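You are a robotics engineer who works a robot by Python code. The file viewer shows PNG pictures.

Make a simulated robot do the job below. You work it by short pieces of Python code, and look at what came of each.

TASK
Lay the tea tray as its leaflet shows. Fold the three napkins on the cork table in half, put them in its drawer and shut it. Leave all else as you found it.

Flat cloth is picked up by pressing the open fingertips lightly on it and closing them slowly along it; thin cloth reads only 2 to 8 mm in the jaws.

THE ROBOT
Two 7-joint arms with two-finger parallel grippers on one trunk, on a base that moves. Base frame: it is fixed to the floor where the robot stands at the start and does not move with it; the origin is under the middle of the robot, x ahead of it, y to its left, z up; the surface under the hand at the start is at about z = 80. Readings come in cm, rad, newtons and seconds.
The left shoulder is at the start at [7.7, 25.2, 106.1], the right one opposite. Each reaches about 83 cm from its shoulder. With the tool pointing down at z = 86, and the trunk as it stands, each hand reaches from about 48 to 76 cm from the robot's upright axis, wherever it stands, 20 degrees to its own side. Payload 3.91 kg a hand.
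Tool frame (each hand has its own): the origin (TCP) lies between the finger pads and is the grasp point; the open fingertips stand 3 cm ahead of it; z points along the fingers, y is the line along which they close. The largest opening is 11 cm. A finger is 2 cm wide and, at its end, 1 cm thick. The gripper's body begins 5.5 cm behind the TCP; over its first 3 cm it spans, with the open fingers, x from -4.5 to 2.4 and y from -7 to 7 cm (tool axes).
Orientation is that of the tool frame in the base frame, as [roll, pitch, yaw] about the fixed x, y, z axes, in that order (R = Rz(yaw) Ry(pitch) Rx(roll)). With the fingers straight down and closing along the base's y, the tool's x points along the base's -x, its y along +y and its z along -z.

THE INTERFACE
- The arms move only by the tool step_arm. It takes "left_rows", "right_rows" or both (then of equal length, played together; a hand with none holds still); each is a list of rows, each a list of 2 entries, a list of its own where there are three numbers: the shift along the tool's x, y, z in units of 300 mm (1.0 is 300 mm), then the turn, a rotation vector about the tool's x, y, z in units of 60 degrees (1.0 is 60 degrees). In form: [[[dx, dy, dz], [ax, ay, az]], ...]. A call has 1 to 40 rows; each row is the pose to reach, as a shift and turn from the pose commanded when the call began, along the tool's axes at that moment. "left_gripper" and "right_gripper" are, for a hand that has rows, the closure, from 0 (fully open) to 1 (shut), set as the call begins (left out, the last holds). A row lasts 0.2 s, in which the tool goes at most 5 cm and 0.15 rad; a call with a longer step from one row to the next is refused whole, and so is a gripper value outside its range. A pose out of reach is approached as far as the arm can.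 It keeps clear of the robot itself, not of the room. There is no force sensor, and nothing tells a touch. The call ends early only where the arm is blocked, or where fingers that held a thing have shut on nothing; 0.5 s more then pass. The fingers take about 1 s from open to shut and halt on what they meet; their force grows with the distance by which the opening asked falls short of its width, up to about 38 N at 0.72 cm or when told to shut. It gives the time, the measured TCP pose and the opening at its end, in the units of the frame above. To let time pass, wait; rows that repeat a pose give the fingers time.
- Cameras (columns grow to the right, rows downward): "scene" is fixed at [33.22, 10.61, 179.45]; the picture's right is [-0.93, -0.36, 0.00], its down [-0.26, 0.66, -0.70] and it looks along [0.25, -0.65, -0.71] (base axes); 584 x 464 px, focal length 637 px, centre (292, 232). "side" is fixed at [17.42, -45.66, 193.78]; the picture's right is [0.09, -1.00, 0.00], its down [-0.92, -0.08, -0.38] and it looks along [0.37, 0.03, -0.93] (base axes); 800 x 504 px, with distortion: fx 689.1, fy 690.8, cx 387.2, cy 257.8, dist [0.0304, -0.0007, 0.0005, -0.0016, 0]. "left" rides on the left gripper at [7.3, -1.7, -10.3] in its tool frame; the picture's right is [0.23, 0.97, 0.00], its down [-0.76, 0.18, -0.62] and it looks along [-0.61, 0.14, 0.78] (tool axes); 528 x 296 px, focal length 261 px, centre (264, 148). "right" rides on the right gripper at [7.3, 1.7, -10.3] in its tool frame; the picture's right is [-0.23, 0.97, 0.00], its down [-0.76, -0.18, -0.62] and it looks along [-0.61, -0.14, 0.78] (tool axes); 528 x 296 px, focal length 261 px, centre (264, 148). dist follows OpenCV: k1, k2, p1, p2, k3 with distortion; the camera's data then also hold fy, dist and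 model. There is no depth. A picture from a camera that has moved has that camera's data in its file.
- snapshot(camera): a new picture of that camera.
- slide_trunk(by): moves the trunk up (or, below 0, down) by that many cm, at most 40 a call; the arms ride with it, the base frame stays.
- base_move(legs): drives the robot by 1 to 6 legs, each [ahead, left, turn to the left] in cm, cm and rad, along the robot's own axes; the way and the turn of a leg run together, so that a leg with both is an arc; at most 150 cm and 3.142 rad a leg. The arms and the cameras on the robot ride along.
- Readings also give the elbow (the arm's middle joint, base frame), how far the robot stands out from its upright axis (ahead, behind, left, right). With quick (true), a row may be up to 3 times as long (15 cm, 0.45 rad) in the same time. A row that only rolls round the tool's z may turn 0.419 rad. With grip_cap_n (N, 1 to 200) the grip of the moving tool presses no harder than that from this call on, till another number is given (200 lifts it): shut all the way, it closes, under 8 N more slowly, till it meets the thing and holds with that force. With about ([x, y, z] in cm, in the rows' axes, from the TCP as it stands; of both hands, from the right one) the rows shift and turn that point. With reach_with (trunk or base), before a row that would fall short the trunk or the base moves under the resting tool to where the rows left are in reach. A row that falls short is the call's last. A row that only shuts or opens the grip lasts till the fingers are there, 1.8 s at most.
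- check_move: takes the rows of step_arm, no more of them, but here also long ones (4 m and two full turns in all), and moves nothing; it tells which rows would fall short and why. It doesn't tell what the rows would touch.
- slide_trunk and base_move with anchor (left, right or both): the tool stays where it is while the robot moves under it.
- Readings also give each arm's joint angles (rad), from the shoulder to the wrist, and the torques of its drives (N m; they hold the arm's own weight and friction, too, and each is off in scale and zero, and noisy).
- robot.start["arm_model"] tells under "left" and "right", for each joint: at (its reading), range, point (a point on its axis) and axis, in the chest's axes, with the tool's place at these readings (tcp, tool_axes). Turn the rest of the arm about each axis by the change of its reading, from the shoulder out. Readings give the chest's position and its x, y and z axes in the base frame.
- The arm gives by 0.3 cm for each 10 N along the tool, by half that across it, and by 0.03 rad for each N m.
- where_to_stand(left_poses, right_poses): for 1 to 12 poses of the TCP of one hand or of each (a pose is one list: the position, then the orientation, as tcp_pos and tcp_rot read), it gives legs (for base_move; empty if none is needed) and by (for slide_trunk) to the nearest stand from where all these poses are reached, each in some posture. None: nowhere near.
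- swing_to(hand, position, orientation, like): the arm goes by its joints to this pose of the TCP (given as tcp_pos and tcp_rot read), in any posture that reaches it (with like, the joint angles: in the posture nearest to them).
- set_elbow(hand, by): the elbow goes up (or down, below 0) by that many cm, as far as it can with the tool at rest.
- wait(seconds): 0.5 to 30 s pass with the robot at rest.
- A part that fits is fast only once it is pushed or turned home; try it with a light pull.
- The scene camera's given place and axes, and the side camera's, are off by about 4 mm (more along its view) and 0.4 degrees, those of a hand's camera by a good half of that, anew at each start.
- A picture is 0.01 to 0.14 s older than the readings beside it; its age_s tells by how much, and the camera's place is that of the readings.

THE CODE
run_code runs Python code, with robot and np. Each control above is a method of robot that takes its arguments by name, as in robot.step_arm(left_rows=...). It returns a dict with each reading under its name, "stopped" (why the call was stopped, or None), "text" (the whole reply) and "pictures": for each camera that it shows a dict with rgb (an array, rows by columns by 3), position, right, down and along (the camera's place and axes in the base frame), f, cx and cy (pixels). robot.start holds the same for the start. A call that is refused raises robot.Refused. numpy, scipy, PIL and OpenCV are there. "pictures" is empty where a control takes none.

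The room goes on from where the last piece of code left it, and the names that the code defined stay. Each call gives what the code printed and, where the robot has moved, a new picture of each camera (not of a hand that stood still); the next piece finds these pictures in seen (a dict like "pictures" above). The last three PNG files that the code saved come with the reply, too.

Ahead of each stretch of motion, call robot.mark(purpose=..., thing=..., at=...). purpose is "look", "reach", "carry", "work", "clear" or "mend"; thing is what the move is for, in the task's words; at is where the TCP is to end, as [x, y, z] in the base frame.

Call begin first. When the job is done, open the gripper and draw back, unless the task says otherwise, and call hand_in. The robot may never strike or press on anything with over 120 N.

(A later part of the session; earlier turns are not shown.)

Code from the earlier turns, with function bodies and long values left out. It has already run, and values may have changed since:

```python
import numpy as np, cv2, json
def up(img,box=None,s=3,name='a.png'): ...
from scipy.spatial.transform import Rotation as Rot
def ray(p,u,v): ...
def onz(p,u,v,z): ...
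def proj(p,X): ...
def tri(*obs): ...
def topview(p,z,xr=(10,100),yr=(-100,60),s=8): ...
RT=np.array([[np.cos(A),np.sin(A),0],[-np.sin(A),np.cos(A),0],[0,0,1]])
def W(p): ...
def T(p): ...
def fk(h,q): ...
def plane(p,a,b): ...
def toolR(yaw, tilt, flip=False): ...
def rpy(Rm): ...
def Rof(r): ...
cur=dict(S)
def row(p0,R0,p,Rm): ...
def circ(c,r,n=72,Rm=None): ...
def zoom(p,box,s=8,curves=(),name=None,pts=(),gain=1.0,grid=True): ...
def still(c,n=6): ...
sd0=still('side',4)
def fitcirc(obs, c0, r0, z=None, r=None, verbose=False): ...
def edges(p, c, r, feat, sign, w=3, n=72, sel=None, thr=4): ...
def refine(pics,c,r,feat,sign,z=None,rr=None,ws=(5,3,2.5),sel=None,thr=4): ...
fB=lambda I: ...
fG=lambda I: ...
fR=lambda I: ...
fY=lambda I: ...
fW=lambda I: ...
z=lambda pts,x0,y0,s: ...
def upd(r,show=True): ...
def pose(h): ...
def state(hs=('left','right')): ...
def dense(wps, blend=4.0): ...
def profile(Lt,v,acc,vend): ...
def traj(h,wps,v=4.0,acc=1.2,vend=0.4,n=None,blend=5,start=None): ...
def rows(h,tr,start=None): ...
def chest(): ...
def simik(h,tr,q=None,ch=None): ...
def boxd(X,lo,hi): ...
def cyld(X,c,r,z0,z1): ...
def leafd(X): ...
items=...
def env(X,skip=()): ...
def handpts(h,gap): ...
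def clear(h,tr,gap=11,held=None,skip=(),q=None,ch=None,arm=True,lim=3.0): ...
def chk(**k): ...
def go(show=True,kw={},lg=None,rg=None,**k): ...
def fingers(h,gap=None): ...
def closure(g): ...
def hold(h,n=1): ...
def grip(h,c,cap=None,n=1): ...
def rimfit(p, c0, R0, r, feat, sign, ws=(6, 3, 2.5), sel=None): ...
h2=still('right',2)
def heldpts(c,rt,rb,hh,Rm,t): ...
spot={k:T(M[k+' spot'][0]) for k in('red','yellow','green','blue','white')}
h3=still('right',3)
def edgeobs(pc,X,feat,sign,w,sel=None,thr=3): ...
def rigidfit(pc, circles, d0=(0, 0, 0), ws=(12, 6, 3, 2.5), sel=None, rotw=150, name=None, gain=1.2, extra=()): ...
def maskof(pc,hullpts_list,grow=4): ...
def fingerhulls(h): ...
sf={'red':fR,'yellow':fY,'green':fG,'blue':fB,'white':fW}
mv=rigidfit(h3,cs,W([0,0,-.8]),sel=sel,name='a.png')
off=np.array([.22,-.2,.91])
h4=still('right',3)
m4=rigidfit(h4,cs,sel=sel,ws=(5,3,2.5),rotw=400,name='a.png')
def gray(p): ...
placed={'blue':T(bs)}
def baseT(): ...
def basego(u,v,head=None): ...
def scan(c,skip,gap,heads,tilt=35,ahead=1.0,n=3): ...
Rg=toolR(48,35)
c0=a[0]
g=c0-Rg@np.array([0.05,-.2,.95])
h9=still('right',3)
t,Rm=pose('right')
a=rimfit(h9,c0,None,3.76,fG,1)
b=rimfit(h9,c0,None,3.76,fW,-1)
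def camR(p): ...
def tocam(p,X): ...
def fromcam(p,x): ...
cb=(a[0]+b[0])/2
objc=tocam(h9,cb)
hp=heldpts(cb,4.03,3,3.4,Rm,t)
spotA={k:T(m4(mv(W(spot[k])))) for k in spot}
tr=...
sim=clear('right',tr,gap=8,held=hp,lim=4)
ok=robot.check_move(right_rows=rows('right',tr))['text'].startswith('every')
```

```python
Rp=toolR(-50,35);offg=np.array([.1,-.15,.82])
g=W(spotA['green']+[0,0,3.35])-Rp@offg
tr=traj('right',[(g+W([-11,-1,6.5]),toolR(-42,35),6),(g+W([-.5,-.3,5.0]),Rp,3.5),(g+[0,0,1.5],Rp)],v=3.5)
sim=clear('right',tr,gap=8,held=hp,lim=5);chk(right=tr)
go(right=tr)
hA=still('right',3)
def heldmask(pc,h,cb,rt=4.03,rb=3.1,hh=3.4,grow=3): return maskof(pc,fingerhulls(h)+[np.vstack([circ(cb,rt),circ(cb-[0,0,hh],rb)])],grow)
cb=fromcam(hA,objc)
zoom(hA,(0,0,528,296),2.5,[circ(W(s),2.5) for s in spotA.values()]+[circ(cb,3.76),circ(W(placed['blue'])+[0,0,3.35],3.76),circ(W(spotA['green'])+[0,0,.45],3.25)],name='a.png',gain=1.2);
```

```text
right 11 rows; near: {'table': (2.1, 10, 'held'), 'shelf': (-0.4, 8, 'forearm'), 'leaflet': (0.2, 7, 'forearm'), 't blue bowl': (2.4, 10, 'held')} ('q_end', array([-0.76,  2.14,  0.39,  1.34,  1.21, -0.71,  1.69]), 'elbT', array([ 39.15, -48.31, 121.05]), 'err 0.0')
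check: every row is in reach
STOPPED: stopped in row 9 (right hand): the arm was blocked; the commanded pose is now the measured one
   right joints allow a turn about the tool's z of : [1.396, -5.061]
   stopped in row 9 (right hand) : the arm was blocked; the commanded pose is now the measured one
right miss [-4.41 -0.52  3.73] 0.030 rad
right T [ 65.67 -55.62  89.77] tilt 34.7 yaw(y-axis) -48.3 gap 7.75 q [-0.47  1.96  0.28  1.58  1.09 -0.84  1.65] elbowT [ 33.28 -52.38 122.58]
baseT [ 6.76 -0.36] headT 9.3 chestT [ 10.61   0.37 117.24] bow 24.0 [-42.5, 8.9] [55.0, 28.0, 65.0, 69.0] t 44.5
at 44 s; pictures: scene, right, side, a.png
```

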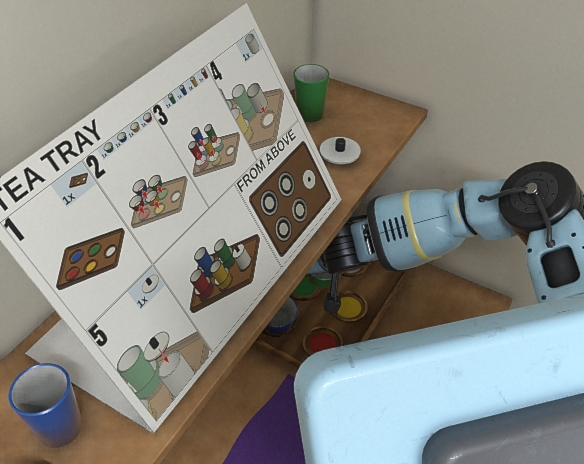

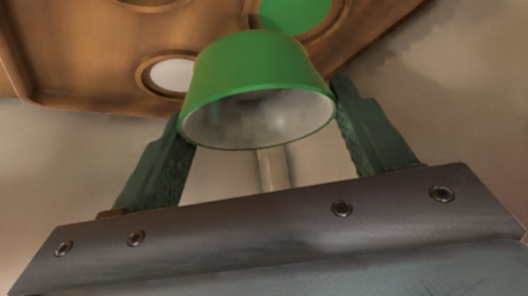

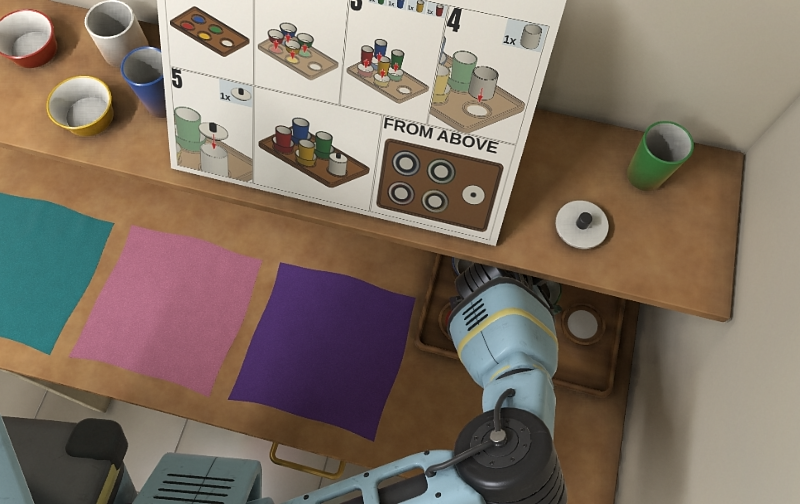

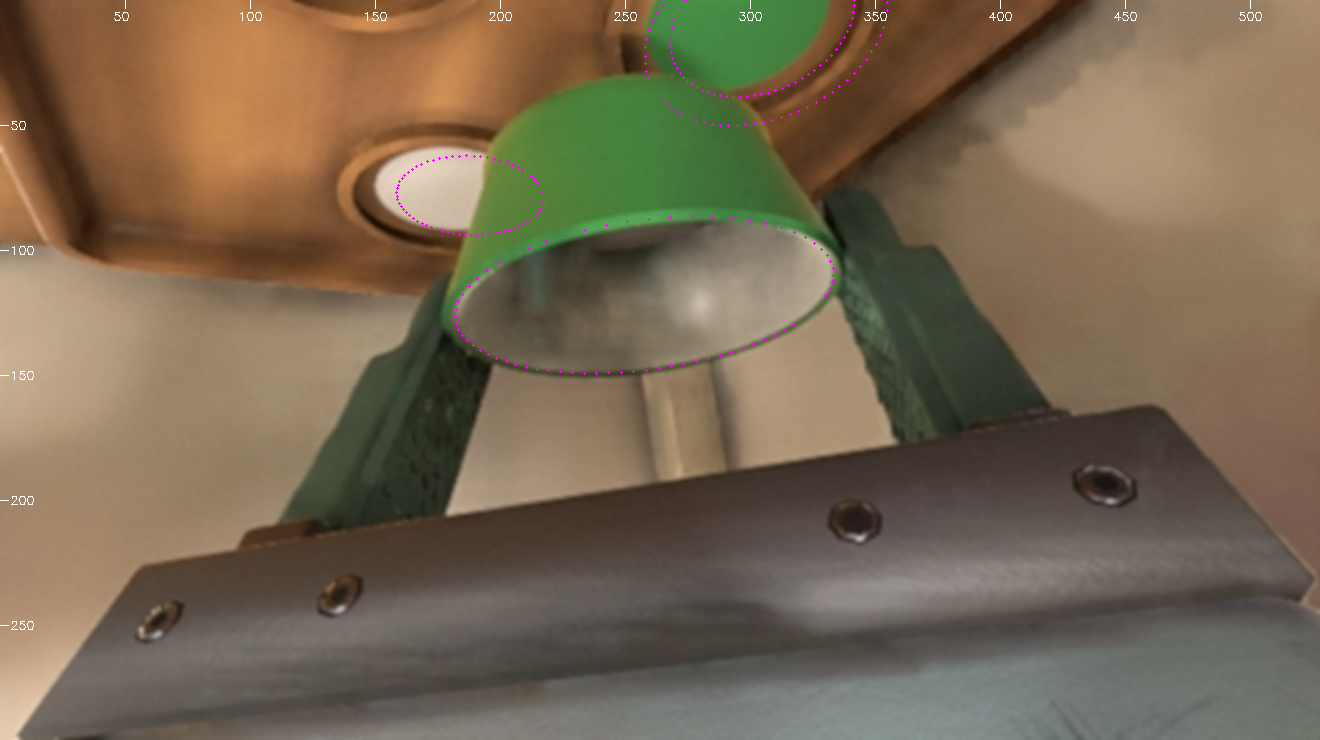

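```python
sdN=still('side',3);scN=still('scene',3)
for nm,p0_,p1_,(x0,y0,x1,y1) in[('leaflet',sd0,sdN,(180,20,500,200)),('lid',sd0,sdN,(550,195,615,255)),('green cup',sd0,sdN,(620,115,700,195)),('yellow bowl',sd0,sdN,(40,70,120,140)),('pot',sd0,sdN,(80,0,160,110)),('red bowl',sd0,sdN,(0,5,65,70)),('shelf corner',sd0,sdN,(690,280,750,340)),('table edge',sd0,sdN,(300,260,400,340))]:
    print(nm,np.round(cv2.phaseCorrelate(gray(p0_)[y0:y1,x0:x1],gray(p1_)[y0:y1,x0:x1])[0],2))
print(cur['right_joint torques'])
def swivel(h,zel):
    # joint angles with the same tool pose and the elbow at height zel (nearest along the self-motion)
    q=np.array(cur[h+'_joint angles'],float);cp,cR=chest();ps=pose(h)
    for it in range(300):
        t_,Rt,pts,ax=fk(h,q);el=cp+cR@pts[3]
        if abs(el[2]-zel)<.3: break
        J=np.vstack([np.cross(ax,t_-pts).T,30*ax.T]);n=np.linalg.svd(J)[2][-1]
        de=cR@(np.cross(ax[:3],pts[3]-pts[:3]).T@n[:3]);q=simik(h,[ps],q+n*.015*np.sign(de[2]*(zel-el[2])))[0][0]
    return q
q1=swivel('right',100);print(q1)
t,Rm=pose('right')
tr=traj('right',[(g+W([-.5,-.3,4.6]),Rp,3.5),(g+[0,0,1.5],Rp)],v=2.5)
clear('right',[pose('right')],gap=8,held=hp,lim=8)
clear('right',tr,gap=8,held=hp,lim=8,q=q1);
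```

```text
leaflet [-0. -0.]
lid [ 0.01 -0.05]
green cup [0.02 0.02]
yellow bowl [-0.04  0.02]
pot [-0.02 -0.01]
red bowl [0.04 0.03]
shelf corner [0.02 0.11]
table edge [ 0.04 -0.07]
[11.4, 10.5, 7.39, -2.98, -0.42, -0.13, -0.02]
[-1.21  1.75  1.31  1.58  0.92 -1.09  1.45]
right 1 rows; near: {'table': (5.8, 0, 'held'), 'shelf': (1.9, 0, 'forearm'), 'leaflet': (1.6, 0, 'forearm'), 'lid': (7.8, 0, 'forearm'), 't blue bowl': (4.4, 0, 'finger')} ('q_end', array([-0.47,  1.96,  0.28,  1.58,  1.09, -0.84,  1.65]), 'elbT', array([ 33.34, -52.37, 122.61]), 'err 0.0')
right 5 rows; near: {'table': (2.1, 4, 'held'), 'shelf': (2.0, 1, 'forearm'), 'wallB': (5.2, 4, 'body'), 'leaflet': (2.5, 1, 'forearm'), 'trayrim': (7.0, 4, 'cam'), 'lid': (7.5, 2, 'forearm'), 't blue bowl': (2.4, 4, 'held')} ('q_end', array([-1.15,  1.94,  1.09,  1.34,  0.99, -0.96,  1.52]), 'elbT', array([ 35.67, -51.51, 115.04]), 'err 0.0')
at 44 s; pictures: none, as the robot has not moved
```

```python
def clear(h,tr,gap=11,held=None,skip=(),q=None,ch=None,lim=3.0,quiet=False):
    global LAST
    hp=handpts(h,gap);best={};sim=simik(h,tr,q,ch);nh=len(hp)
    if held is not None: hp=np.vstack([hp,np.c_[held,np.zeros(len(held))]])
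    lab=np.array(['finger']*(nh-95)+['body']*90+['neck']*3+['wrist','cam']+['held']*(len(hp)-nh)+['forearm']*6)
    big=np.isin(lab,['neck','wrist','forearm']);armmin=99;handmin=99
    for i,((p,Rm),s) in enumerate(zip(tr,sim)):
        w=p-19*Rm[:,2];f=np.array([.3,.42,.56,.7,.85,1])[:,None]
        X=np.vstack([p+hp[:,:3]@Rm.T,w+(s[1]-w)*f]);r=np.r_[hp[:,3],[6.7,6.7,5.8,5,5,5.5]]
        for k,d in env(X@RT,skip).items():
            d=d-r;j=np.argmin(d);armmin=min(armmin,d[big].min());handmin=min(handmin,d[~big].min())
            if k not in best or d[j]<best[k][0]: best[k]=(round(float(d[j]),1),i,str(lab[j]))
    LAST=dict(arm=armmin,hand=handmin,err=max(s[2] for s in sim))
    if not quiet: print(h,len(tr),'rows; arm %.1f hand %.1f;'%(armmin,handmin),{k:v for k,v in best.items() if v[0]<lim},'q_end',sim[-1][0],'elbT',T(sim[-1][1]),'err %.1f'%LAST['err'])
    return sim
def safe(h,tr,armlim=2.0,handlim=0.0,**k):
    clear(h,tr,**k);txt=robot.check_move(**{h+'_rows':rows(h,tr)})['text']
    if LAST['arm']<armlim or LAST['hand']<handlim or not txt.startswith('every'): raise RuntimeError('not run: %s %s'%(LAST,txt))
def swivel(h,zel,q,ps,ch=None):
    q=np.array(q,float);cp,cR=ch or chest()
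    for it in range(200):
        t_,Rt,pts,ax=fk(h,q);el=cp+cR@pts[3]
        if abs(el[2]-zel)<.3: break
        J=np.vstack([np.cross(ax,t_-pts).T,30*ax.T]);n=np.linalg.svd(J)[2][-1]
        de=cR@(np.cross(ax[:3],pts[3]-pts[:3]).T@n[:3]);q=simik(h,[ps],q+n*.02*np.sign(de[2]*(zel-el[2])),ch)[0][0]
    return q,T(el)
for bp,hd in[([59,-56,91],-42),([56,-55,92],-38),([53,-53,95],-30)]:
    ps=(W(bp),toolR(hd,35));tr=traj('right',[ps],v=3)
    sim=clear('right',tr,gap=8,held=hp)
    q1,el=swivel('right',91,sim[-1][0],ps);print('  swivel',q1,el)
    tr2=traj('right',[(g+W([-.5,-.3,4.6]),Rp,3.5),(g+[0,0,1.5],Rp)],v=3,start=ps);clear('right',tr2,gap=8,held=hp,q=q1)
```

```text
right 5 rows; arm 1.7 hand 4.6; {'shelf': (2.3, 0, 'forearm'), 'leaflet': (1.7, 0, 'forearm')} q_end [-0.03  1.32  0.35  1.85  0.76 -1.26  1.18] elbT [ 21.08 -56.38 108.66] err 0.0
  swivel [ 0.5   0.65  0.51  1.85  0.28 -1.66  0.52] [ 24.49 -44.53  91.14]
right 7 rows; arm 3.7 hand 2.1; {'table': (2.1, 6, 'held'), 't blue bowl': (2.4, 6, 'held')} q_end [ 0.87  0.61  0.19  1.34  0.07 -1.45  0.68] elbT [ 33.83 -41.14  93.45] err 0.0
right 6 rows; arm 1.7 hand 4.5; {'shelf': (2.3, 0, 'forearm'), 'leaflet': (1.7, 0, 'forearm')} q_end [-0.17  1.19  0.58  1.98  0.74 -1.33  1.05] elbT [ 17.55 -55.94 105.99] err 0.0
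  swivel [ 0.38  0.67  0.58  1.98  0.38 -1.68  0.5 ] [ 21.37 -45.59  91.22]
right 8 rows; arm 3.6 hand 2.1; {'table': (2.1, 7, 'held'), 't blue bowl': (2.4, 7, 'held')} q_end [ 0.87  0.64  0.15  1.34  0.11 -1.45  0.71] elbT [ 33.58 -41.92  93.85] err 0.0
right 8 rows; arm 1.5 hand 4.5; {'shelf': (2.1, 0, 'forearm'), 'leaflet': (1.5, 0, 'forearm')} q_end [-0.23  1.06  0.77  2.13  0.8  -1.42  0.85] elbT [ 14.42 -55.05 103.71] err 0.0
  swivel [ 0.31  0.66  0.69  2.13  0.51 -1.77  0.4 ] [ 19.55 -45.95  91.24]
right 10 rows; arm 2.8 hand 2.1; {'table': (2.1, 9, 'held'), 'shelf': (2.8, 4, 'wrist'), 't blue bowl': (2.4, 9, 'held')} q_end [ 0.87  0.64  0.15  1.34  0.11 -1.45  0.72] elbT [ 33.56 -41.98  93.88] err 0.0
at 44 s; pictures: none, as the robot has not moved
```

```python
robot.mark(purpose='mend',thing='green bowl',at=list(W([59,-56,90.5])))
tr=traj('right',[(W([59,-56,90.3]),toolR(-44,35))],v=2.5);safe('right',tr,armlim=1.2,gap=8,held=hp)
go(right=tr)
if cur['right_joint angles'][1]<1.5:
    upd(robot.set_elbow(hand='right',by=92-cur['right_elbow'][2]));state(('right',))
tr=traj('right',[(g+W([-.8,-.3,4.4]),Rp,3.5),(g+[0,0,1.5],Rp)],v=3);clear('right',tr,gap=8,held=hp,lim=6);
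```

```text
right 5 rows; arm 1.6 hand 4.1; {'shelf': (2.2, 0, 'forearm'), 'leaflet': (1.6, 0, 'forearm')} q_end [-0.09  1.39  0.32  1.84  0.78 -1.21  1.29] elbT [ 21.82 -56.7  110.73] err 0.0
   right joints allow a turn about the tool's z of : [5.76, -4.363]
right miss [-0.03 -0.02 -0.01] 0.004 rad
right T [ 58.97 -56.02  90.29] tilt 34.9 yaw(y-axis) -44.1 gap 7.75 q [-0.04  1.36  0.31  1.84  0.77 -1.23  1.26] elbowT [ 21.61 -56.53 109.79]
baseT [ 6.76 -0.35] headT 9.3 chestT [ 10.61   0.39 117.16] bow 24.1 [-42.5, 8.9] [48.0, 28.0, 65.0, 69.0] t 45.9
right T [ 58.97 -56.01  90.25] tilt 35.3 yaw(y-axis) -44.0 gap 7.75 q [ 0.46  0.69  0.46  1.84  0.3  -1.62  0.62] elbowT [ 23.58 -45.66  91.93]
baseT [ 6.76 -0.36] headT 9.3 chestT [ 10.55   0.35 117.29] bow 24.0 [-42.5, 8.9] [48.0, 28.0, 65.0, 69.0] t 47.7
right 7 rows; arm 4.2 hand 2.1; {'table': (2.1, 6, 'held'), 'shelf': (4.2, 2, 'wrist'), 'wallB': (5.2, 6, 'body'), 'leaflet': (5.5, 0, 'wrist'), 'trayrim': (4.3, 0, 'held'), 't blue bowl': (2.4, 6, 'held')} q_end [ 0.86  0.65  0.14  1.34  0.12 -1.45  0.73] elbT [ 33.45 -42.26  94.11] err 0.0
at 48 s; pictures: scene, right, side
```

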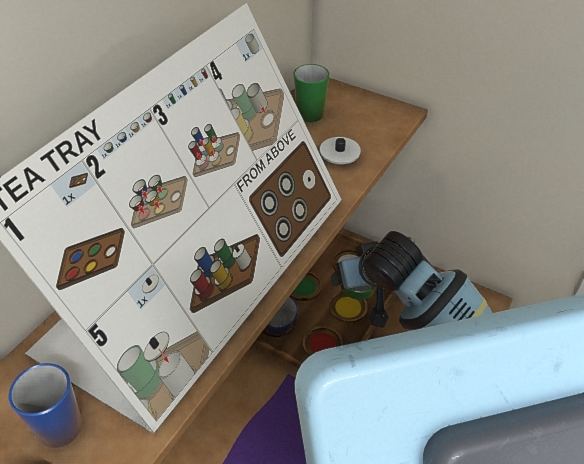

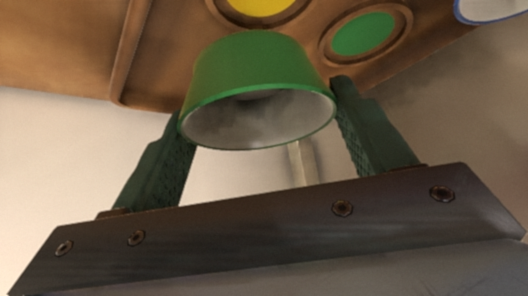

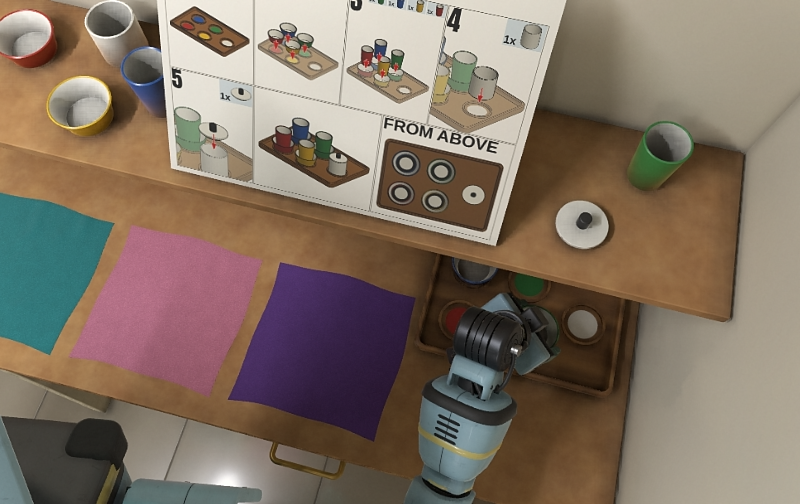

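```python
hB=still('right',3);cb=fromcam(hB,objc)
cs=[(W(spotA[k]),2.5,sf[k],-1) for k in('yellow','green')]
mB=rigidfit(hB,cs,sel=heldmask(hB,'right',cb),ws=(10,5,3,2.5),rotw=300);gs=mB(W(spotA['green']));print(T(gs))
t,Rm=pose('right');offg=Rm.T@(cb-t);print(offg,rimfit(hB,cb,None,3.76,fG,1)[:2],cb)
g=gs+[0,0,3.33]-Rp@offg
tr=traj('right',[(g+W([-.8,-.3,4.4]),Rp,3.5),(g+[0,0,1.2],Rp)],v=3);safe('right',tr,gap=8,held=hp,handlim=1)
robot.mark(purpose='carry',thing='green bowl',at=list(g))
go(right=tr)
hC=still('right',3);cb=fromcam(hC,objc)
fL=lambda I:I.mean(2)
cs=[(mB(W(spotA[k])),2.5,sf[k],-1) for k in('yellow','green','white')]
mC=rigidfit(hC,cs,sel=heldmask(hC,'right',cb),ws=(6,3,2.5),rotw=400,name='a.png');gs2=mC(gs);print('bowl-spot',T(cb-gs2))
zoom(hC,(170,0,360,160),6,[circ(cb,3.76),circ(cb-[0,0,3.3],2.95),circ(gs2+[0,0,.48],3.25),circ(gs2+[0,0,.48],3.75)],name='b.png',gain=1.5);
```

```text
fit shiftT [-0.04  0.07 -0.02] rot deg [-0.1   0.02 -0.02] med px 0.19 [24, 72]
[ 70.17 -55.46  80.46]
[ 0.15 -0.28  0.8 ] (array([ 48.86, -65.04,  89.66]), array([0.88, 1.12])) [ 49.01 -65.33  89.51]
right 7 rows; arm 4.2 hand 1.8; {'table': (1.8, 6, 'held'), 't blue bowl': (2.1, 6, 'held')} q_end [ 0.86  0.65  0.13  1.33  0.12 -1.44  0.73] elbT [ 33.49 -42.16  94.05] err 0.0
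   right joints allow a turn about the tool's z of : [3.491, -4.363]
right miss [-0.04  0.01 -0.05] 0.007 rad
right T [ 70.13 -55.01  85.68] tilt 34.6 yaw(y-axis) -50.0 gap 7.75 q [ 0.87  0.65  0.14  1.33  0.12 -1.45  0.72] elbowT [ 33.6 -42.   94. ]
baseT [ 6.76 -0.36] headT 9.3 chestT [ 10.56   0.36 117.29] bow 24.0 [-42.5, 8.9] [59.0, 28.0, 65.0, 69.0] t 49.8
fit shiftT [0.06 0.11 0.02] rot deg [-0.18  0.22 -0.13] med px 0.23 [24, 19, 54]
bowl-spot [-0.03 -0.02  4.46]
at 50 s; pictures: scene, right, side, a.png, b.png
```

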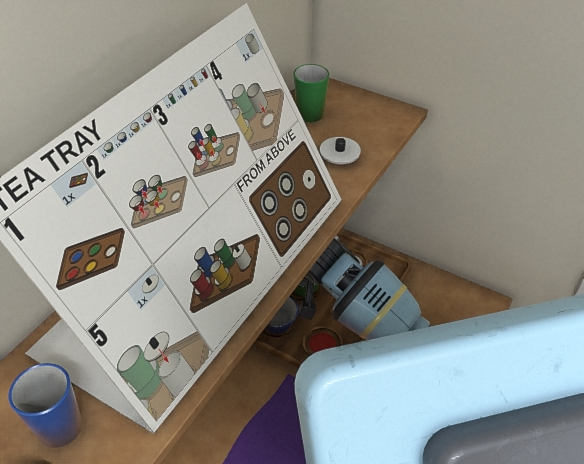

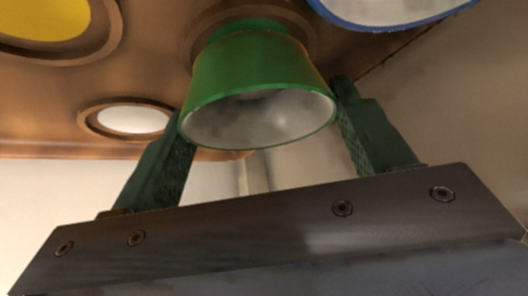

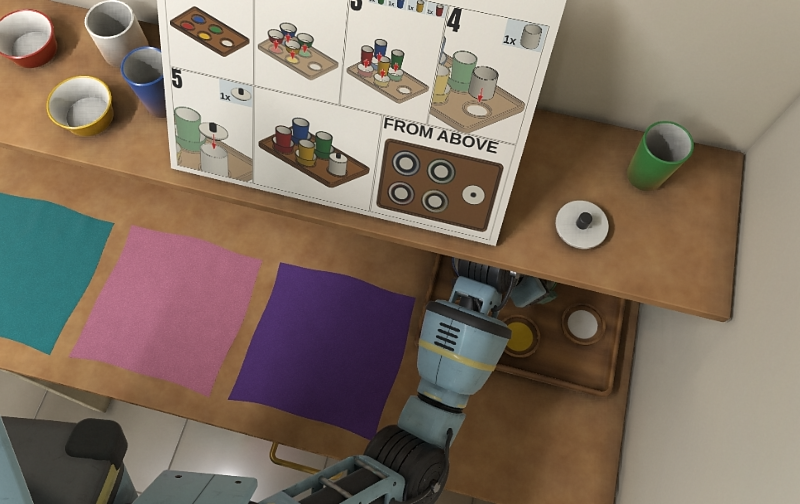

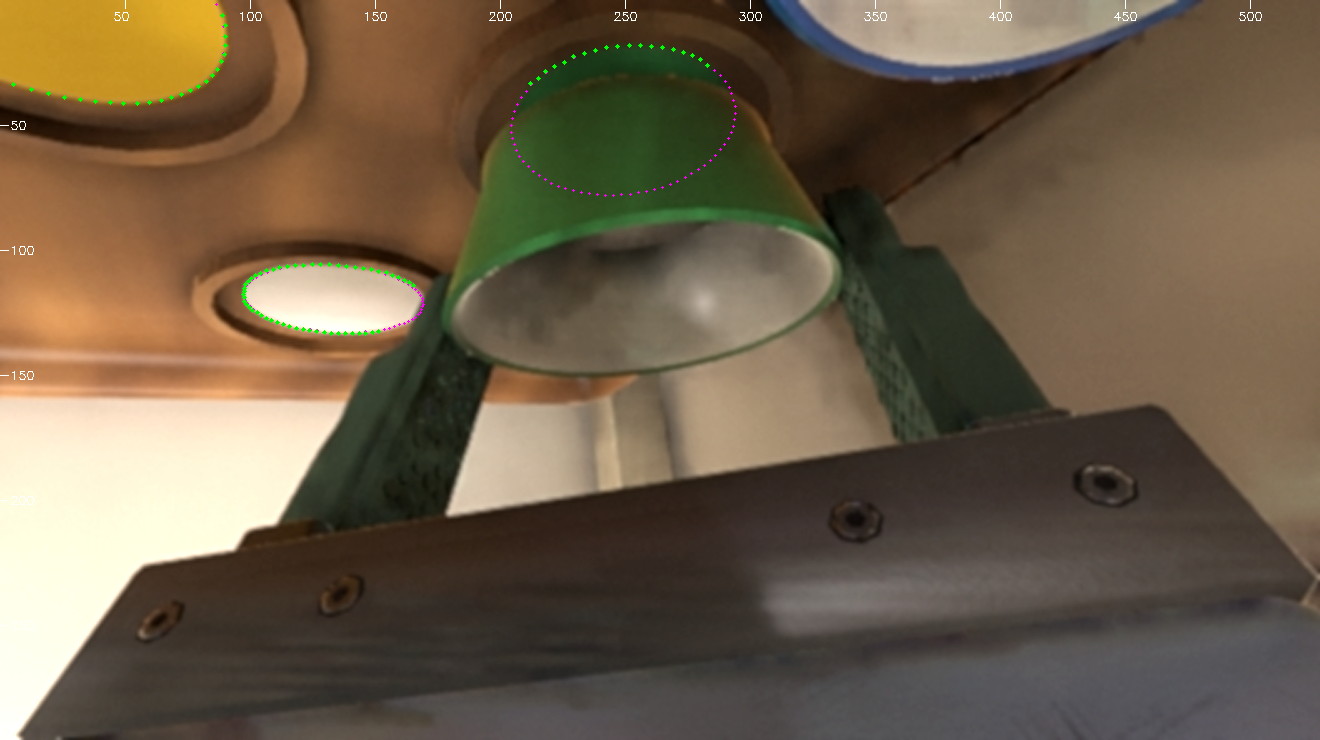

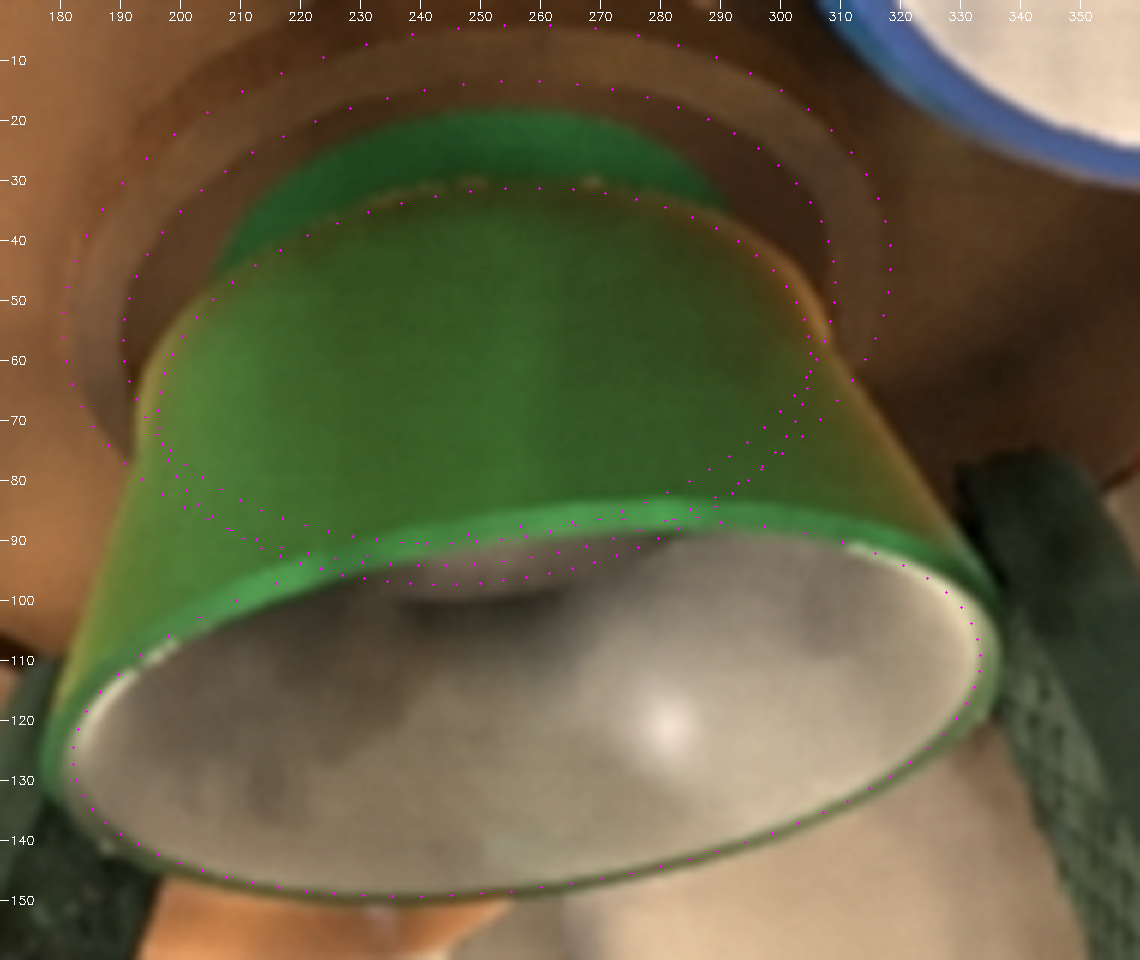

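```python
def nudge(h,d,v=.6):
    t,Rm=pose(h);return go(**{h:traj(h,[(t+d,Rm)],v=v,vend=.25)},show=False)
nudge('right',gs2+[0,0,3.31]-cb,v=.7)
hD=still('right',2)
robot.mark(purpose='clear',thing='green bowl',at=list(W([60,-50,92])))
grip('right',closure(9.4))
hE=still('right',2);print(cv2.phaseCorrelate(gray(hD)[70:160,205:315],gray(hE)[70:160,205:315]))
placed['green']=T(gs2);items['t green bowl']=(T(gs2)[:2],4.03,80.4,84.0)
zoom(hE,(150,0,380,160),5,name='b.png',gain=1.5);state(('right',))
```

```text
right joints allow a turn about the tool's z of : [3.491, -4.363]
right miss [0.03 0.04 0.15] 0.002 rad
gap 9.36 None
((0.01360027053461721, 1.352825502052454), 0.7924405331081814)
right T [ 70.15 -54.92  84.55] tilt 34.7 yaw(y-axis) -50.1 gap 9.36 q [ 0.86  0.64  0.13  1.31  0.11 -1.42  0.73] elbowT [ 33.49 -41.78  93.7 ]
baseT [ 6.76 -0.36] headT 9.3 chestT [ 10.56   0.37 117.29] bow 24.0 [-42.5, 8.9] [60.0, 28.0, 65.0, 69.0] t 51.1
at 51 s; pictures: scene, right, side, b.png
```

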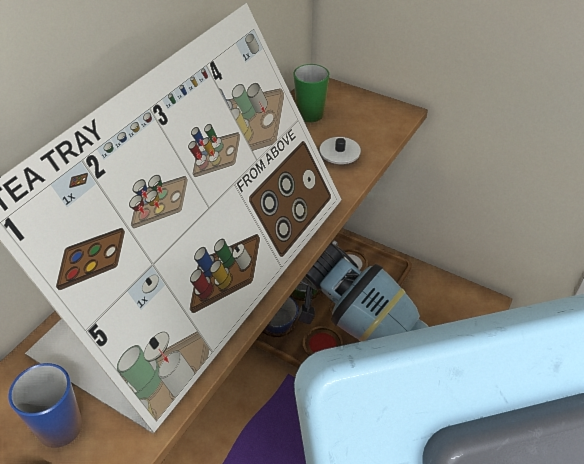

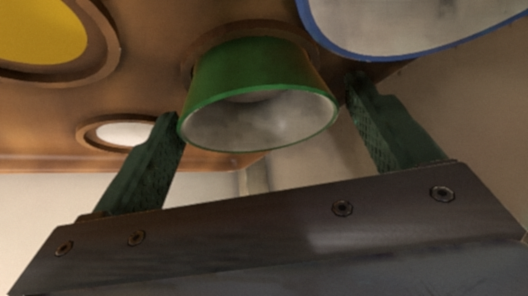

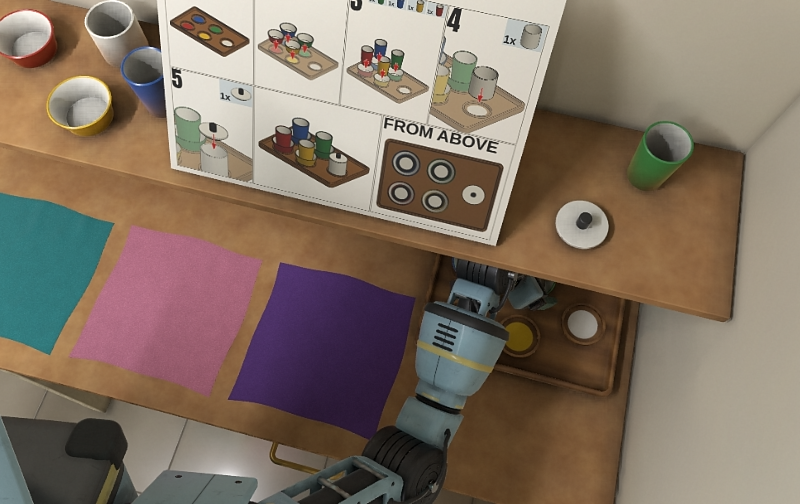

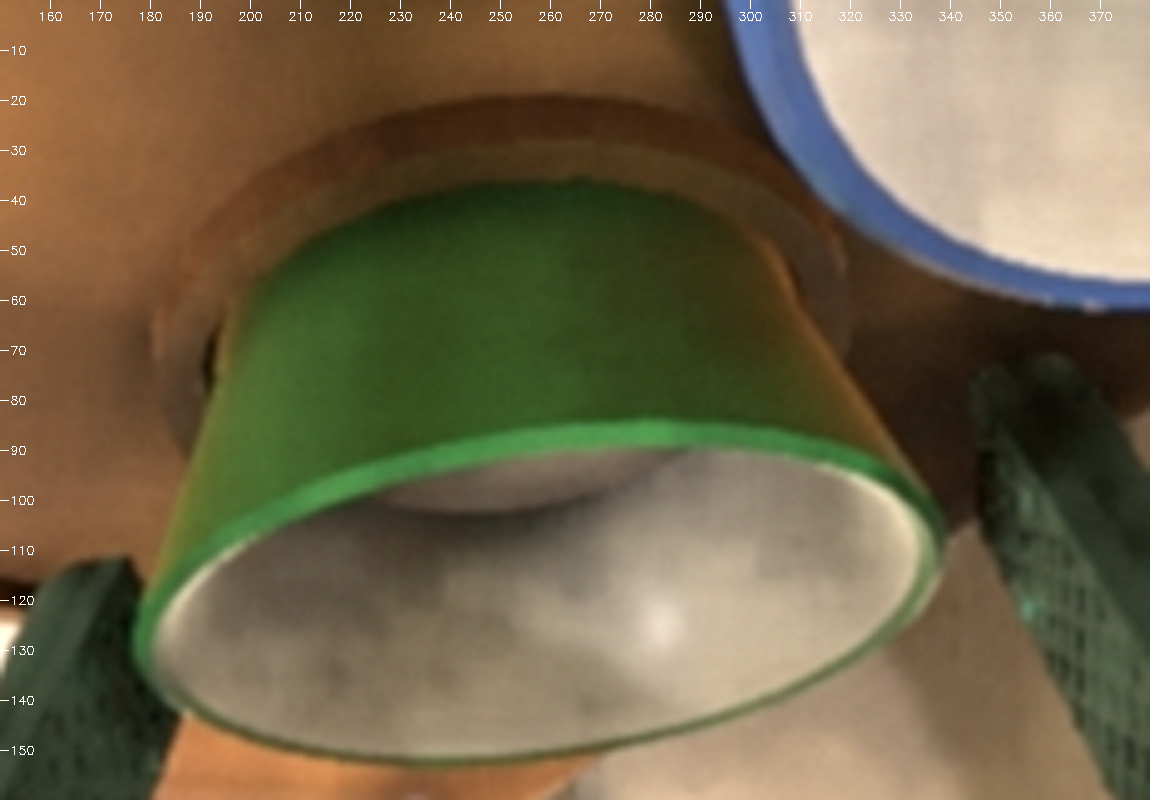

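```python
def chestat(u,v):
    cp,cR=chest();(bu,bv),_=baseT();return cp+W([u-bu,v-bv,0]),cR
def selfd(tr,sim,ch):
    cp,cR=ch;yaw=np.arctan2(cR[1,0],cR[0,0]);Rz=Rot.from_euler('z',yaw).as_matrix();m=99;hp=handpts('right',9)[-5:]
    for (p,Rm),s in zip(tr,sim):
        w=p-19*Rm[:,2];X=np.vstack([p+hp[:,:3]@Rm.T,w+(s[1]-w)*np.array([[.3],[.45]])]);r=np.r_[hp[:,3],6.5,6.5]
        Y=(X-cp)@Rz
        m=min(m,(boxd(Y,[0,-12,17],[30,12,36])-r).min(),(boxd(Y,[-15,-18,-30],[16,18,12])-r).min())
    return m
def cycle(segs,q=None,ps=None,base=None):
    q=np.array(cur['right_joint angles']) if q is None else q;ps=ps or pose('right');base=np.array(baseT()[0] if base is None else base)
    for s in segs:
        if s[0]=='base':
            d=np.array(s[1])-base;base=np.array(s[1],float);ps=(ps[0]+W([*d,0]),ps[1]);continue
        if s[0]=='elbow':
            q,el=swivel('right',s[1],q,ps,chestat(*base));print('   swivel',q,el);continue
        nm,wps,kw=s;ch=chestat(*base);tr=traj('right',wps,start=ps);sim=clear('right',tr,q=q,ch=ch,quiet=True,**kw);Q=np.array([x[0] for x in sim])
        print('  %-8s n%d arm %.1f hand %.1f self %.1f err %.1f J4max %.2f J6min %.2f'%(nm,len(tr),LAST['arm'],LAST['hand'],selfd(tr,sim,ch),LAST['err'],Q[:,3].max(),Q[:,5].min()),Q[-1],T(sim[-1][1]))
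        q=sim[-1][0];ps=tr[-1]
def P_(u,v,z,hd,tl=35,b=None): return (W([u,v,z]),toolR(hd,tl))+(() if b is None else (b,))
def G_(c,hd,tl=35,back=0,up=0,ahead=.85,b=None):
    Rm=toolR(hd,tl);return (W(c)-Rm[:,2]*(ahead+back)+[0,0,up],Rm)+(() if b is None else (b,))
scan([64.3,8.45,119.3],('yellow bowl','shelf'),9.9,range(-40,60,15))
scan([72.7,19.8,119.3],('red bowl','shelf','yellow bowl'),9.9,range(-40,60,15))
scan([60.2,-55.5,83.9],('table',),9.4,range(-60,30,15))
yb=[64.3,8.45,119.1];ys=spotA['yellow']+[0,0,3.4];t,Rm=pose('right')
for bs_ in[(3,17),(4,22)]:
    print(bs_)
    cycle([('out',[(t-Rm[:,2]*5+[0,0,1],Rm,3),P_(58,-50,92,-35)],dict(gap=9.4)),('base',bs_),
      ('to pre',[P_(51,-22,97,0,b=8),P_(50.5,-6,120,30,b=8),G_(yb,35,back=7)],dict(gap=9.9)),('grasp',[G_(yb,35)],dict(gap=9.9,skip=('yellow bowl','shelf'))),
      ('carry',[G_(yb,35,up=2.5,b=2),P_(51,3,122.5,35,b=4),P_(51,-12,102,15,b=10),P_(53,-40,92,-15,b=10),G_(ys,-20,up=5,b=3.5),G_(ys,-20,up=1.2)],dict(gap=8,held=hp,skip=('yellow bowl',)))])
```

```text
-40 [('red bowl', 3.5), ('pot', 4.0), ('blue cup', 4.6)]
-25 [('blue cup', 3.2), ('red bowl', 3.7), ('pot', 5.4)]
-10 [('blue cup', 1.8), ('red bowl', 3.9), ('leaflet', 6.3)]
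5 [('blue cup', 0.9), ('red bowl', 4.7), ('leaflet', 6.0)]
20 [('blue cup', 0.6), ('pot', 4.7), ('leaflet', 4.8)]
35 [('blue cup', 0.5), ('pot', 3.2), ('leaflet', 3.6)]
50 [('blue cup', -0.1), ('pot', 2.0), ('leaflet', 2.4)]
-40 [('wallB', 3.0), ('pot', 5.2), ('yellow cup', 5.2)]
-25 [('wallB', 4.0), ('pot', 4.1), ('yellow cup', 8.5)]
-10 [('pot', 3.5), ('wallB', 5.3), ('yellow cup', 9.7)]
5 [('pot', 3.2), ('wallB', 5.8), ('blue cup', 9.9)]
20 [('pot', 3.1), ('wallB', 4.4), ('blue cup', 8.4)]
35 [('pot', 1.7), ('wallB', 3.3), ('blue cup', 7.4)]
50 [('pot', 0.8), ('wallB', 2.5), ('blue cup', 7.4)]
-60 [('trayrim', 0.1), ('t green bowl', 0.2), ('t blue bowl', 3.7)]
-45 [('trayrim', 0.8), ('t green bowl', 1.2), ('t blue bowl', 3.9)]
-30 [('trayrim', 1.7), ('t green bowl', 2.6), ('t blue bowl', 4.1)]
-15 [('trayrim', 2.7), ('t green bowl', 3.9), ('t blue bowl', 4.3)]
0 [('trayrim', 4.0), ('t blue bowl', 5.1), ('t green bowl', 5.2)]
15 [('trayrim', 2.7), ('t green bowl', 4.0), ('t blue bowl', 6.4)]
(3, 17)
  out      n8 arm 3.2 hand 0.4 self 24.2 err 0.0 J4max 2.02 J6min -1.71 [ 0.43  0.68  0.43  2.02  0.36 -1.71  0.59] [ 22.86 -45.25  91.34]
  to pre   n20 arm 6.5 hand 1.2 self 12.3 err 0.0 J4max 2.36 J6min -2.01 [ 1.91  0.55 -0.62  1.71  1.23 -1.96  0.45] [ 44.21 -17.8  116.72]
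  grasp    n5 arm 5.3 hand 0.5 self 12.5 err 0.0 J4max 1.71 J6min -1.94 [ 1.78  0.5  -0.63  1.68  1.09 -1.87  0.39] [ 44.5  -16.16 112.64]
  carry    n26 arm 5.7 hand 0.7 self 9.6 err 0.0 J4max 2.39 J6min -1.94 [ 0.64  1.07  0.21  0.93  1.01 -1.   -0.17] [ 23.5  -34.99 102.1 ]
(4, 22)
  out      n8 arm 3.2 hand 0.4 self 24.2 err 0.0 J4max 2.02 J6min -1.71 [ 0.43  0.68  0.43  2.02  0.36 -1.71  0.59] [ 22.86 -45.25  91.34]
  to pre   n20 arm 6.4 hand 1.2 self 15.3 err 0.0 J4max 2.31 J6min -2.01 [ 1.87  0.66 -0.55  1.77  1.29 -1.99  0.4 ] [ 43.75 -16.33 115.88]
  grasp    n5 arm 5.3 hand 0.5 self 15.3 err 0.0 J4max 1.77 J6min -1.97 [ 1.72  0.59 -0.53  1.75  1.14 -1.91  0.34] [ 44.18 -14.47 111.53]
  carry    n26 arm 5.4 hand 0.7 self 13.6 err 0.0 J4max 2.37 J6min -1.95 [ 0.95  1.04  0.28  0.56  0.89 -1.02 -0.51] [ 28.82 -28.87 103.97]
at 51 s; pictures: none, as the robot has not moved
```

```python
def onv(p,u,v,vv):
    o,d=ray(p,u,v);o=T(o);d=T(d);return o+d*(vv-o[1])/d[1]
print([onv(h4,u/2.5,v/2.5,-39.4) for u,v in[(897,0),(935,120)]],[onv(h4,u/2.5,v/2.5,-38.7) for u,v in[(960,0),(978,160)]])
print([onv(h3,u/2.5,v/2.5,-39.4) for u,v in[(935,0),(955,90)]],[onv(h3,u/2.5,v/2.5,-38.7) for u,v in[(980,0),(992,110)]])
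print('front inner',[T(onz(sd0,400+u/6,240+v/6,82)) for u,v in[(200,640),(700,772),(1200,903)]])
items['t yellow bowl']=(spotA['yellow'][:2],4.03,80.4,84.0)
scan([60.2,-45.5,83.9],('table',),9.2,range(-70,80,15));del items['t yellow bowl']
rb=[72.7,19.8,119.0];rs=spotA['red']+[0,0,3.4]
for bs_ in[(2,17),(3,22)]:
    print(bs_)
    cycle([('out',[(t-Rm[:,2]*5+[0,0,1],Rm,3),P_(58,-50,92,-35)],dict(gap=9.4)),('base',bs_),
      ('to pre',[P_(51,-22,97,-15,b=8),P_(50.5,-3,120,-10,b=8),G_(yb,-15,back=7)],dict(gap=9.9)),('grasp',[G_(yb,-15)],dict(gap=9.9,skip=('yellow bowl','shelf'))),
      ('carry',[G_(yb,-15,up=2.5,b=2),P_(51,6,122.5,-15,b=4),P_(51,-12,102,-15,b=10),P_(53,-40,92,-20,b=10),G_(ys,-20,up=5,b=3.5),G_(ys,-20,up=1.2)],dict(gap=8,held=hp,skip=('yellow bowl',))),
      ('to pre',[G_(ys,-20,back=6,b=3),P_(51,-22,97,0,b=8),P_(50.5,0,120,10,b=8),P_(57,12,127,15,b=8),G_(rb,15,back=7)],dict(gap=9.9,skip=('yellow bowl',))),('grasp',[G_(rb,15)],dict(gap=9.9,skip=('yellow bowl','red bowl','shelf'))),
      ('carry',[G_(rb,15,up=2.5,b=2),P_(51,8,122.5,15,b=4),P_(51,-12,102,0,b=10),P_(53,-34,92,-35,b=10),G_(rs,-45,up=5,b=3.5),G_(rs,-45,up=1.2)],dict(gap=8,held=hp,skip=('yellow bowl','red bowl')))])
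```

```text
[array([ 76.73, -39.4 ,  74.89]), array([ 74.15, -39.4 ,  80.69])] [array([ 68.2 , -38.7 ,  82.66]), array([ 76.66, -38.7 ,  80.76])]
[array([ 72.08, -39.4 ,  79.45]), array([ 76.7 , -39.4 ,  79.35])] [array([ 69.67, -38.7 ,  81.98]), array([ 75.3 , -38.7 ,  81.41])]
front inner [array([ 55.1 , -42.26,  82.  ]), array([ 54.93, -56.33,  82.  ]), array([ 54.82, -70.02,  82.  ])]
-70 [('trayrim', -0.3), ('t blue bowl', 0.1), ('t yellow bowl', 3.5)]
-55 [('trayrim', 0.3), ('t blue bowl', 0.6), ('t yellow bowl', 2.2)]
-40 [('trayrim', 0.8), ('t yellow bowl', 0.9), ('t blue bowl', 1.7)]
-25 [('t yellow bowl', 0.1), ('trayrim', 0.2), ('t blue bowl', 3.1)]
-10 [('trayrim', -0.3), ('t yellow bowl', 0.3), ('t blue bowl', 4.4)]
5 [('trayrim', -0.4), ('t yellow bowl', -0.2), ('t green bowl', 4.7)]
20 [('trayrim', -0.2), ('t yellow bowl', -0.1), ('t blue bowl', 3.5)]
35 [('trayrim', 0.1), ('t yellow bowl', 0.7), ('t blue bowl', 2.2)]
50 [('trayrim', 0.5), ('t blue bowl', 0.9), ('t yellow bowl', 1.9)]
65 [('trayrim', -0.0), ('t blue bowl', 0.1), ('t yellow bowl', 3.1)]
(2, 17)
  out      n8 arm 3.2 hand 0.4 self 24.2 err 0.0 J4max 2.02 J6min -1.71 [ 0.43  0.68  0.43  2.02  0.36 -1.71  0.59] [ 22.86 -45.25  91.34]
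  to pre   n18 arm 6.5 hand 1.7 self 3.9 err 0.0 J4max 2.38 J6min -2.01 [ 2.31  0.46 -1.25  1.59  1.23 -1.99  1.39] [ 42.42 -14.22 127.19]
  grasp    n5 arm 8.7 hand 2.2 self 5.7 err 0.0 J4max 1.60 J6min -1.97 [ 2.16  0.49 -1.23  1.58  1.09 -1.91  1.33] [ 43.47 -14.95 122.62]
  carry    n27 arm 6.0 hand 0.6 self -0.2 err 0.0 J4max 2.39 J6min -1.96 [ 1.41  1.4  -1.42  0.87  1.84 -0.58 -0.1 ] [ 24.26 -37.48 112.12]
  to pre   n28 arm 6.5 hand 2.9 self 3.8 err 0.0 J4max 2.37 J6min -1.91 [ 2.23  0.24 -1.15  1.15  1.14 -1.66  0.72] [ 43.83  -6.87 125.42]
  grasp    n5 arm 7.9 hand 3.2 self 8.9 err 0.0 J4max 1.14 J6min -1.65 [ 2.14  0.2  -1.19  1.04  1.09 -1.53  0.67] [ 44.45  -5.42 122.64]
  carry    n28 arm 5.8 hand 0.5 self 1.9 err 0.0 J4max 2.40 J6min -1.87 [ 1.33  1.42 -1.28  1.39  0.93 -0.89  1.22] [ 23.39 -37.86 112.43]
(3, 22)
  out      n8 arm 3.2 hand 0.4 self 24.2 err 0.0 J4max 2.02 J6min -1.71 [ 0.43  0.68  0.43  2.02  0.36 -1.71  0.59] [ 22.86 -45.25  91.34]
  to pre   n18 arm 6.4 hand 1.7 self 5.9 err 0.0 J4max 2.37 J6min -2.01 [ 2.3   0.6  -1.22  1.71  1.26 -2.    1.37] [ 42.27 -13.72 126.35]
  grasp    n5 arm 8.7 hand 2.2 self 7.1 err 0.0 J4max 1.71 J6min -1.98 [ 2.13  0.62 -1.18  1.7   1.1  -1.93  1.3 ] [ 43.2  -14.34 121.62]
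  carry    n27 arm 6.0 hand 0.6 self 2.9 err 0.0 J4max 2.41 J6min -1.97 [ 1.4   1.25 -1.34  0.44  2.1  -0.71 -0.53] [ 28.83 -30.29 109.72]
  to pre   n28 arm 6.5 hand 2.9 self 6.1 err 0.0 J4max 2.36 J6min -1.97 [ 2.16  0.36 -1.04  1.32  1.11 -1.75  0.71] [ 45.06  -6.08 123.35]
  grasp    n5 arm 7.6 hand 3.2 self 10.7 err 0.0 J4max 1.31 J6min -1.73 [ 2.07  0.33 -1.08  1.23  1.05 -1.62  0.67] [ 45.65  -5.03 120.54]
  carry    n28 arm 5.8 hand 0.5 self 5.3 err 0.0 J4max 2.40 J6min -1.90 [ 1.21  1.44 -1.16  1.26  1.03 -0.8   1.05] [ 23.68 -33.11 112.33]
at 51 s; pictures: none, as the robot has not moved
```

```python
robot.mark(purpose='clear',thing='green bowl',at=list(W([57,-48,93])))
tr=traj('right',[(t-Rm[:,2]*5+[0,0,1],Rm,3),P_(57,-48,93,-35)]);safe('right',tr,gap=9.4);go(right=tr,show=False)
robot.mark(purpose='reach',thing='yellow bowl',at=list(G_(yb,-17)[0]))
basego(3,20)
tr=traj('right',[P_(50.5,-14,99,-20,b=8),P_(50.5,3,120,-12,b=8),G_(yb,-17,back=7)],v=4.2);safe('right',tr,gap=9.9,handlim=1.2)
go(right=tr,rg=closure(9.9))
hF=still('right',3);sel=maskof(hF,fingerhulls('right'),2)
fYs=lambda I:I[...,2]-I[...,1]
a=refine([hF],W(yb),3.76,fYs,-1,rr=3.76,ws=(10,5,3),sel=sel);print('Y',T(a[0]),a[2:])
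zoom(hF,(0,0,528,296),2.5,[circ(a[0],3.76),circ(a[0]-[0,0,3.3],2.98)]+[circ(W([*items[k][0],zz]),r) for k in('blue cup',) for zz,r in((115.7,2.3),(123.5,2.8))]+[circ(W([*items['pot'][0],zz]),3) for zz in(115.7,122.6)],name='a.png');
```

```text
right 9 rows; arm 3.0 hand 0.4; {'table': (2.5, 0, 'finger'), 't blue bowl': (2.0, 0, 'finger'), 't green bowl': (0.4, 0, 'finger')} q_end [ 0.43  0.66  0.42  2.1   0.35 -1.78  0.62] elbT [ 22.87 -44.87  91.03] err 0.0
   right joints allow a turn about the tool's z of : [5.585, -4.363]
right miss [ 0.06 -0.07  0.04] 0.004 rad
left T [32.27 70.36 95.04] tilt 10.3 yaw(y-axis) 15.1 gap 10.99 q [ 1.76  1.65 -1.44  2.21  1.41 -1.34  0.69] elbowT [ -0.25  78.73 116.69]
right T [ 53.28 -27.86  93.12] tilt 35.2 yaw(y-axis) -34.9 gap 9.36 q [ 0.44  0.65  0.42  2.1   0.34 -1.78  0.61] elbowT [ 19.25 -24.5   90.81]
baseT [ 2.97 19.78] headT 9.4 chestT [  6.76  20.63 117.3 ] bow 23.9 [-42.6, 8.9] [48.0, 28.0, 66.0, 61.0] t 55.6
right 17 rows; arm 6.5 hand 2.1; {'yellow bowl': (2.1, 12, 'finger')} q_end [ 2.34  0.54 -1.28  1.67  1.28 -1.99  1.43] elbT [ 42.5  -13.9  127.62] err 0.0
   right joints allow a turn about the tool's z of : [1.571, -4.363]
right miss [ 0.06 -0.21 -0.01] 0.004 rad
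right T [ 60.06   9.56 125.52] tilt 34.9 yaw(y-axis) -17.1 gap 9.86 q [ 2.56  0.56 -1.58  1.67  1.46 -1.8   1.47] elbowT [ 39.92 -15.18 132.39]
baseT [ 3.31 19.99] headT 9.2 chestT [  6.84  20.41 117.31] bow 24.0 [-42.6, 8.9] [59.0, 28.0, 65.0, 47.0] t 59.6
Y [ 64.46   8.77 118.94] (0.021709442692374997, [72])
at 60 s; pictures: scene, right, left, side, a.png
```

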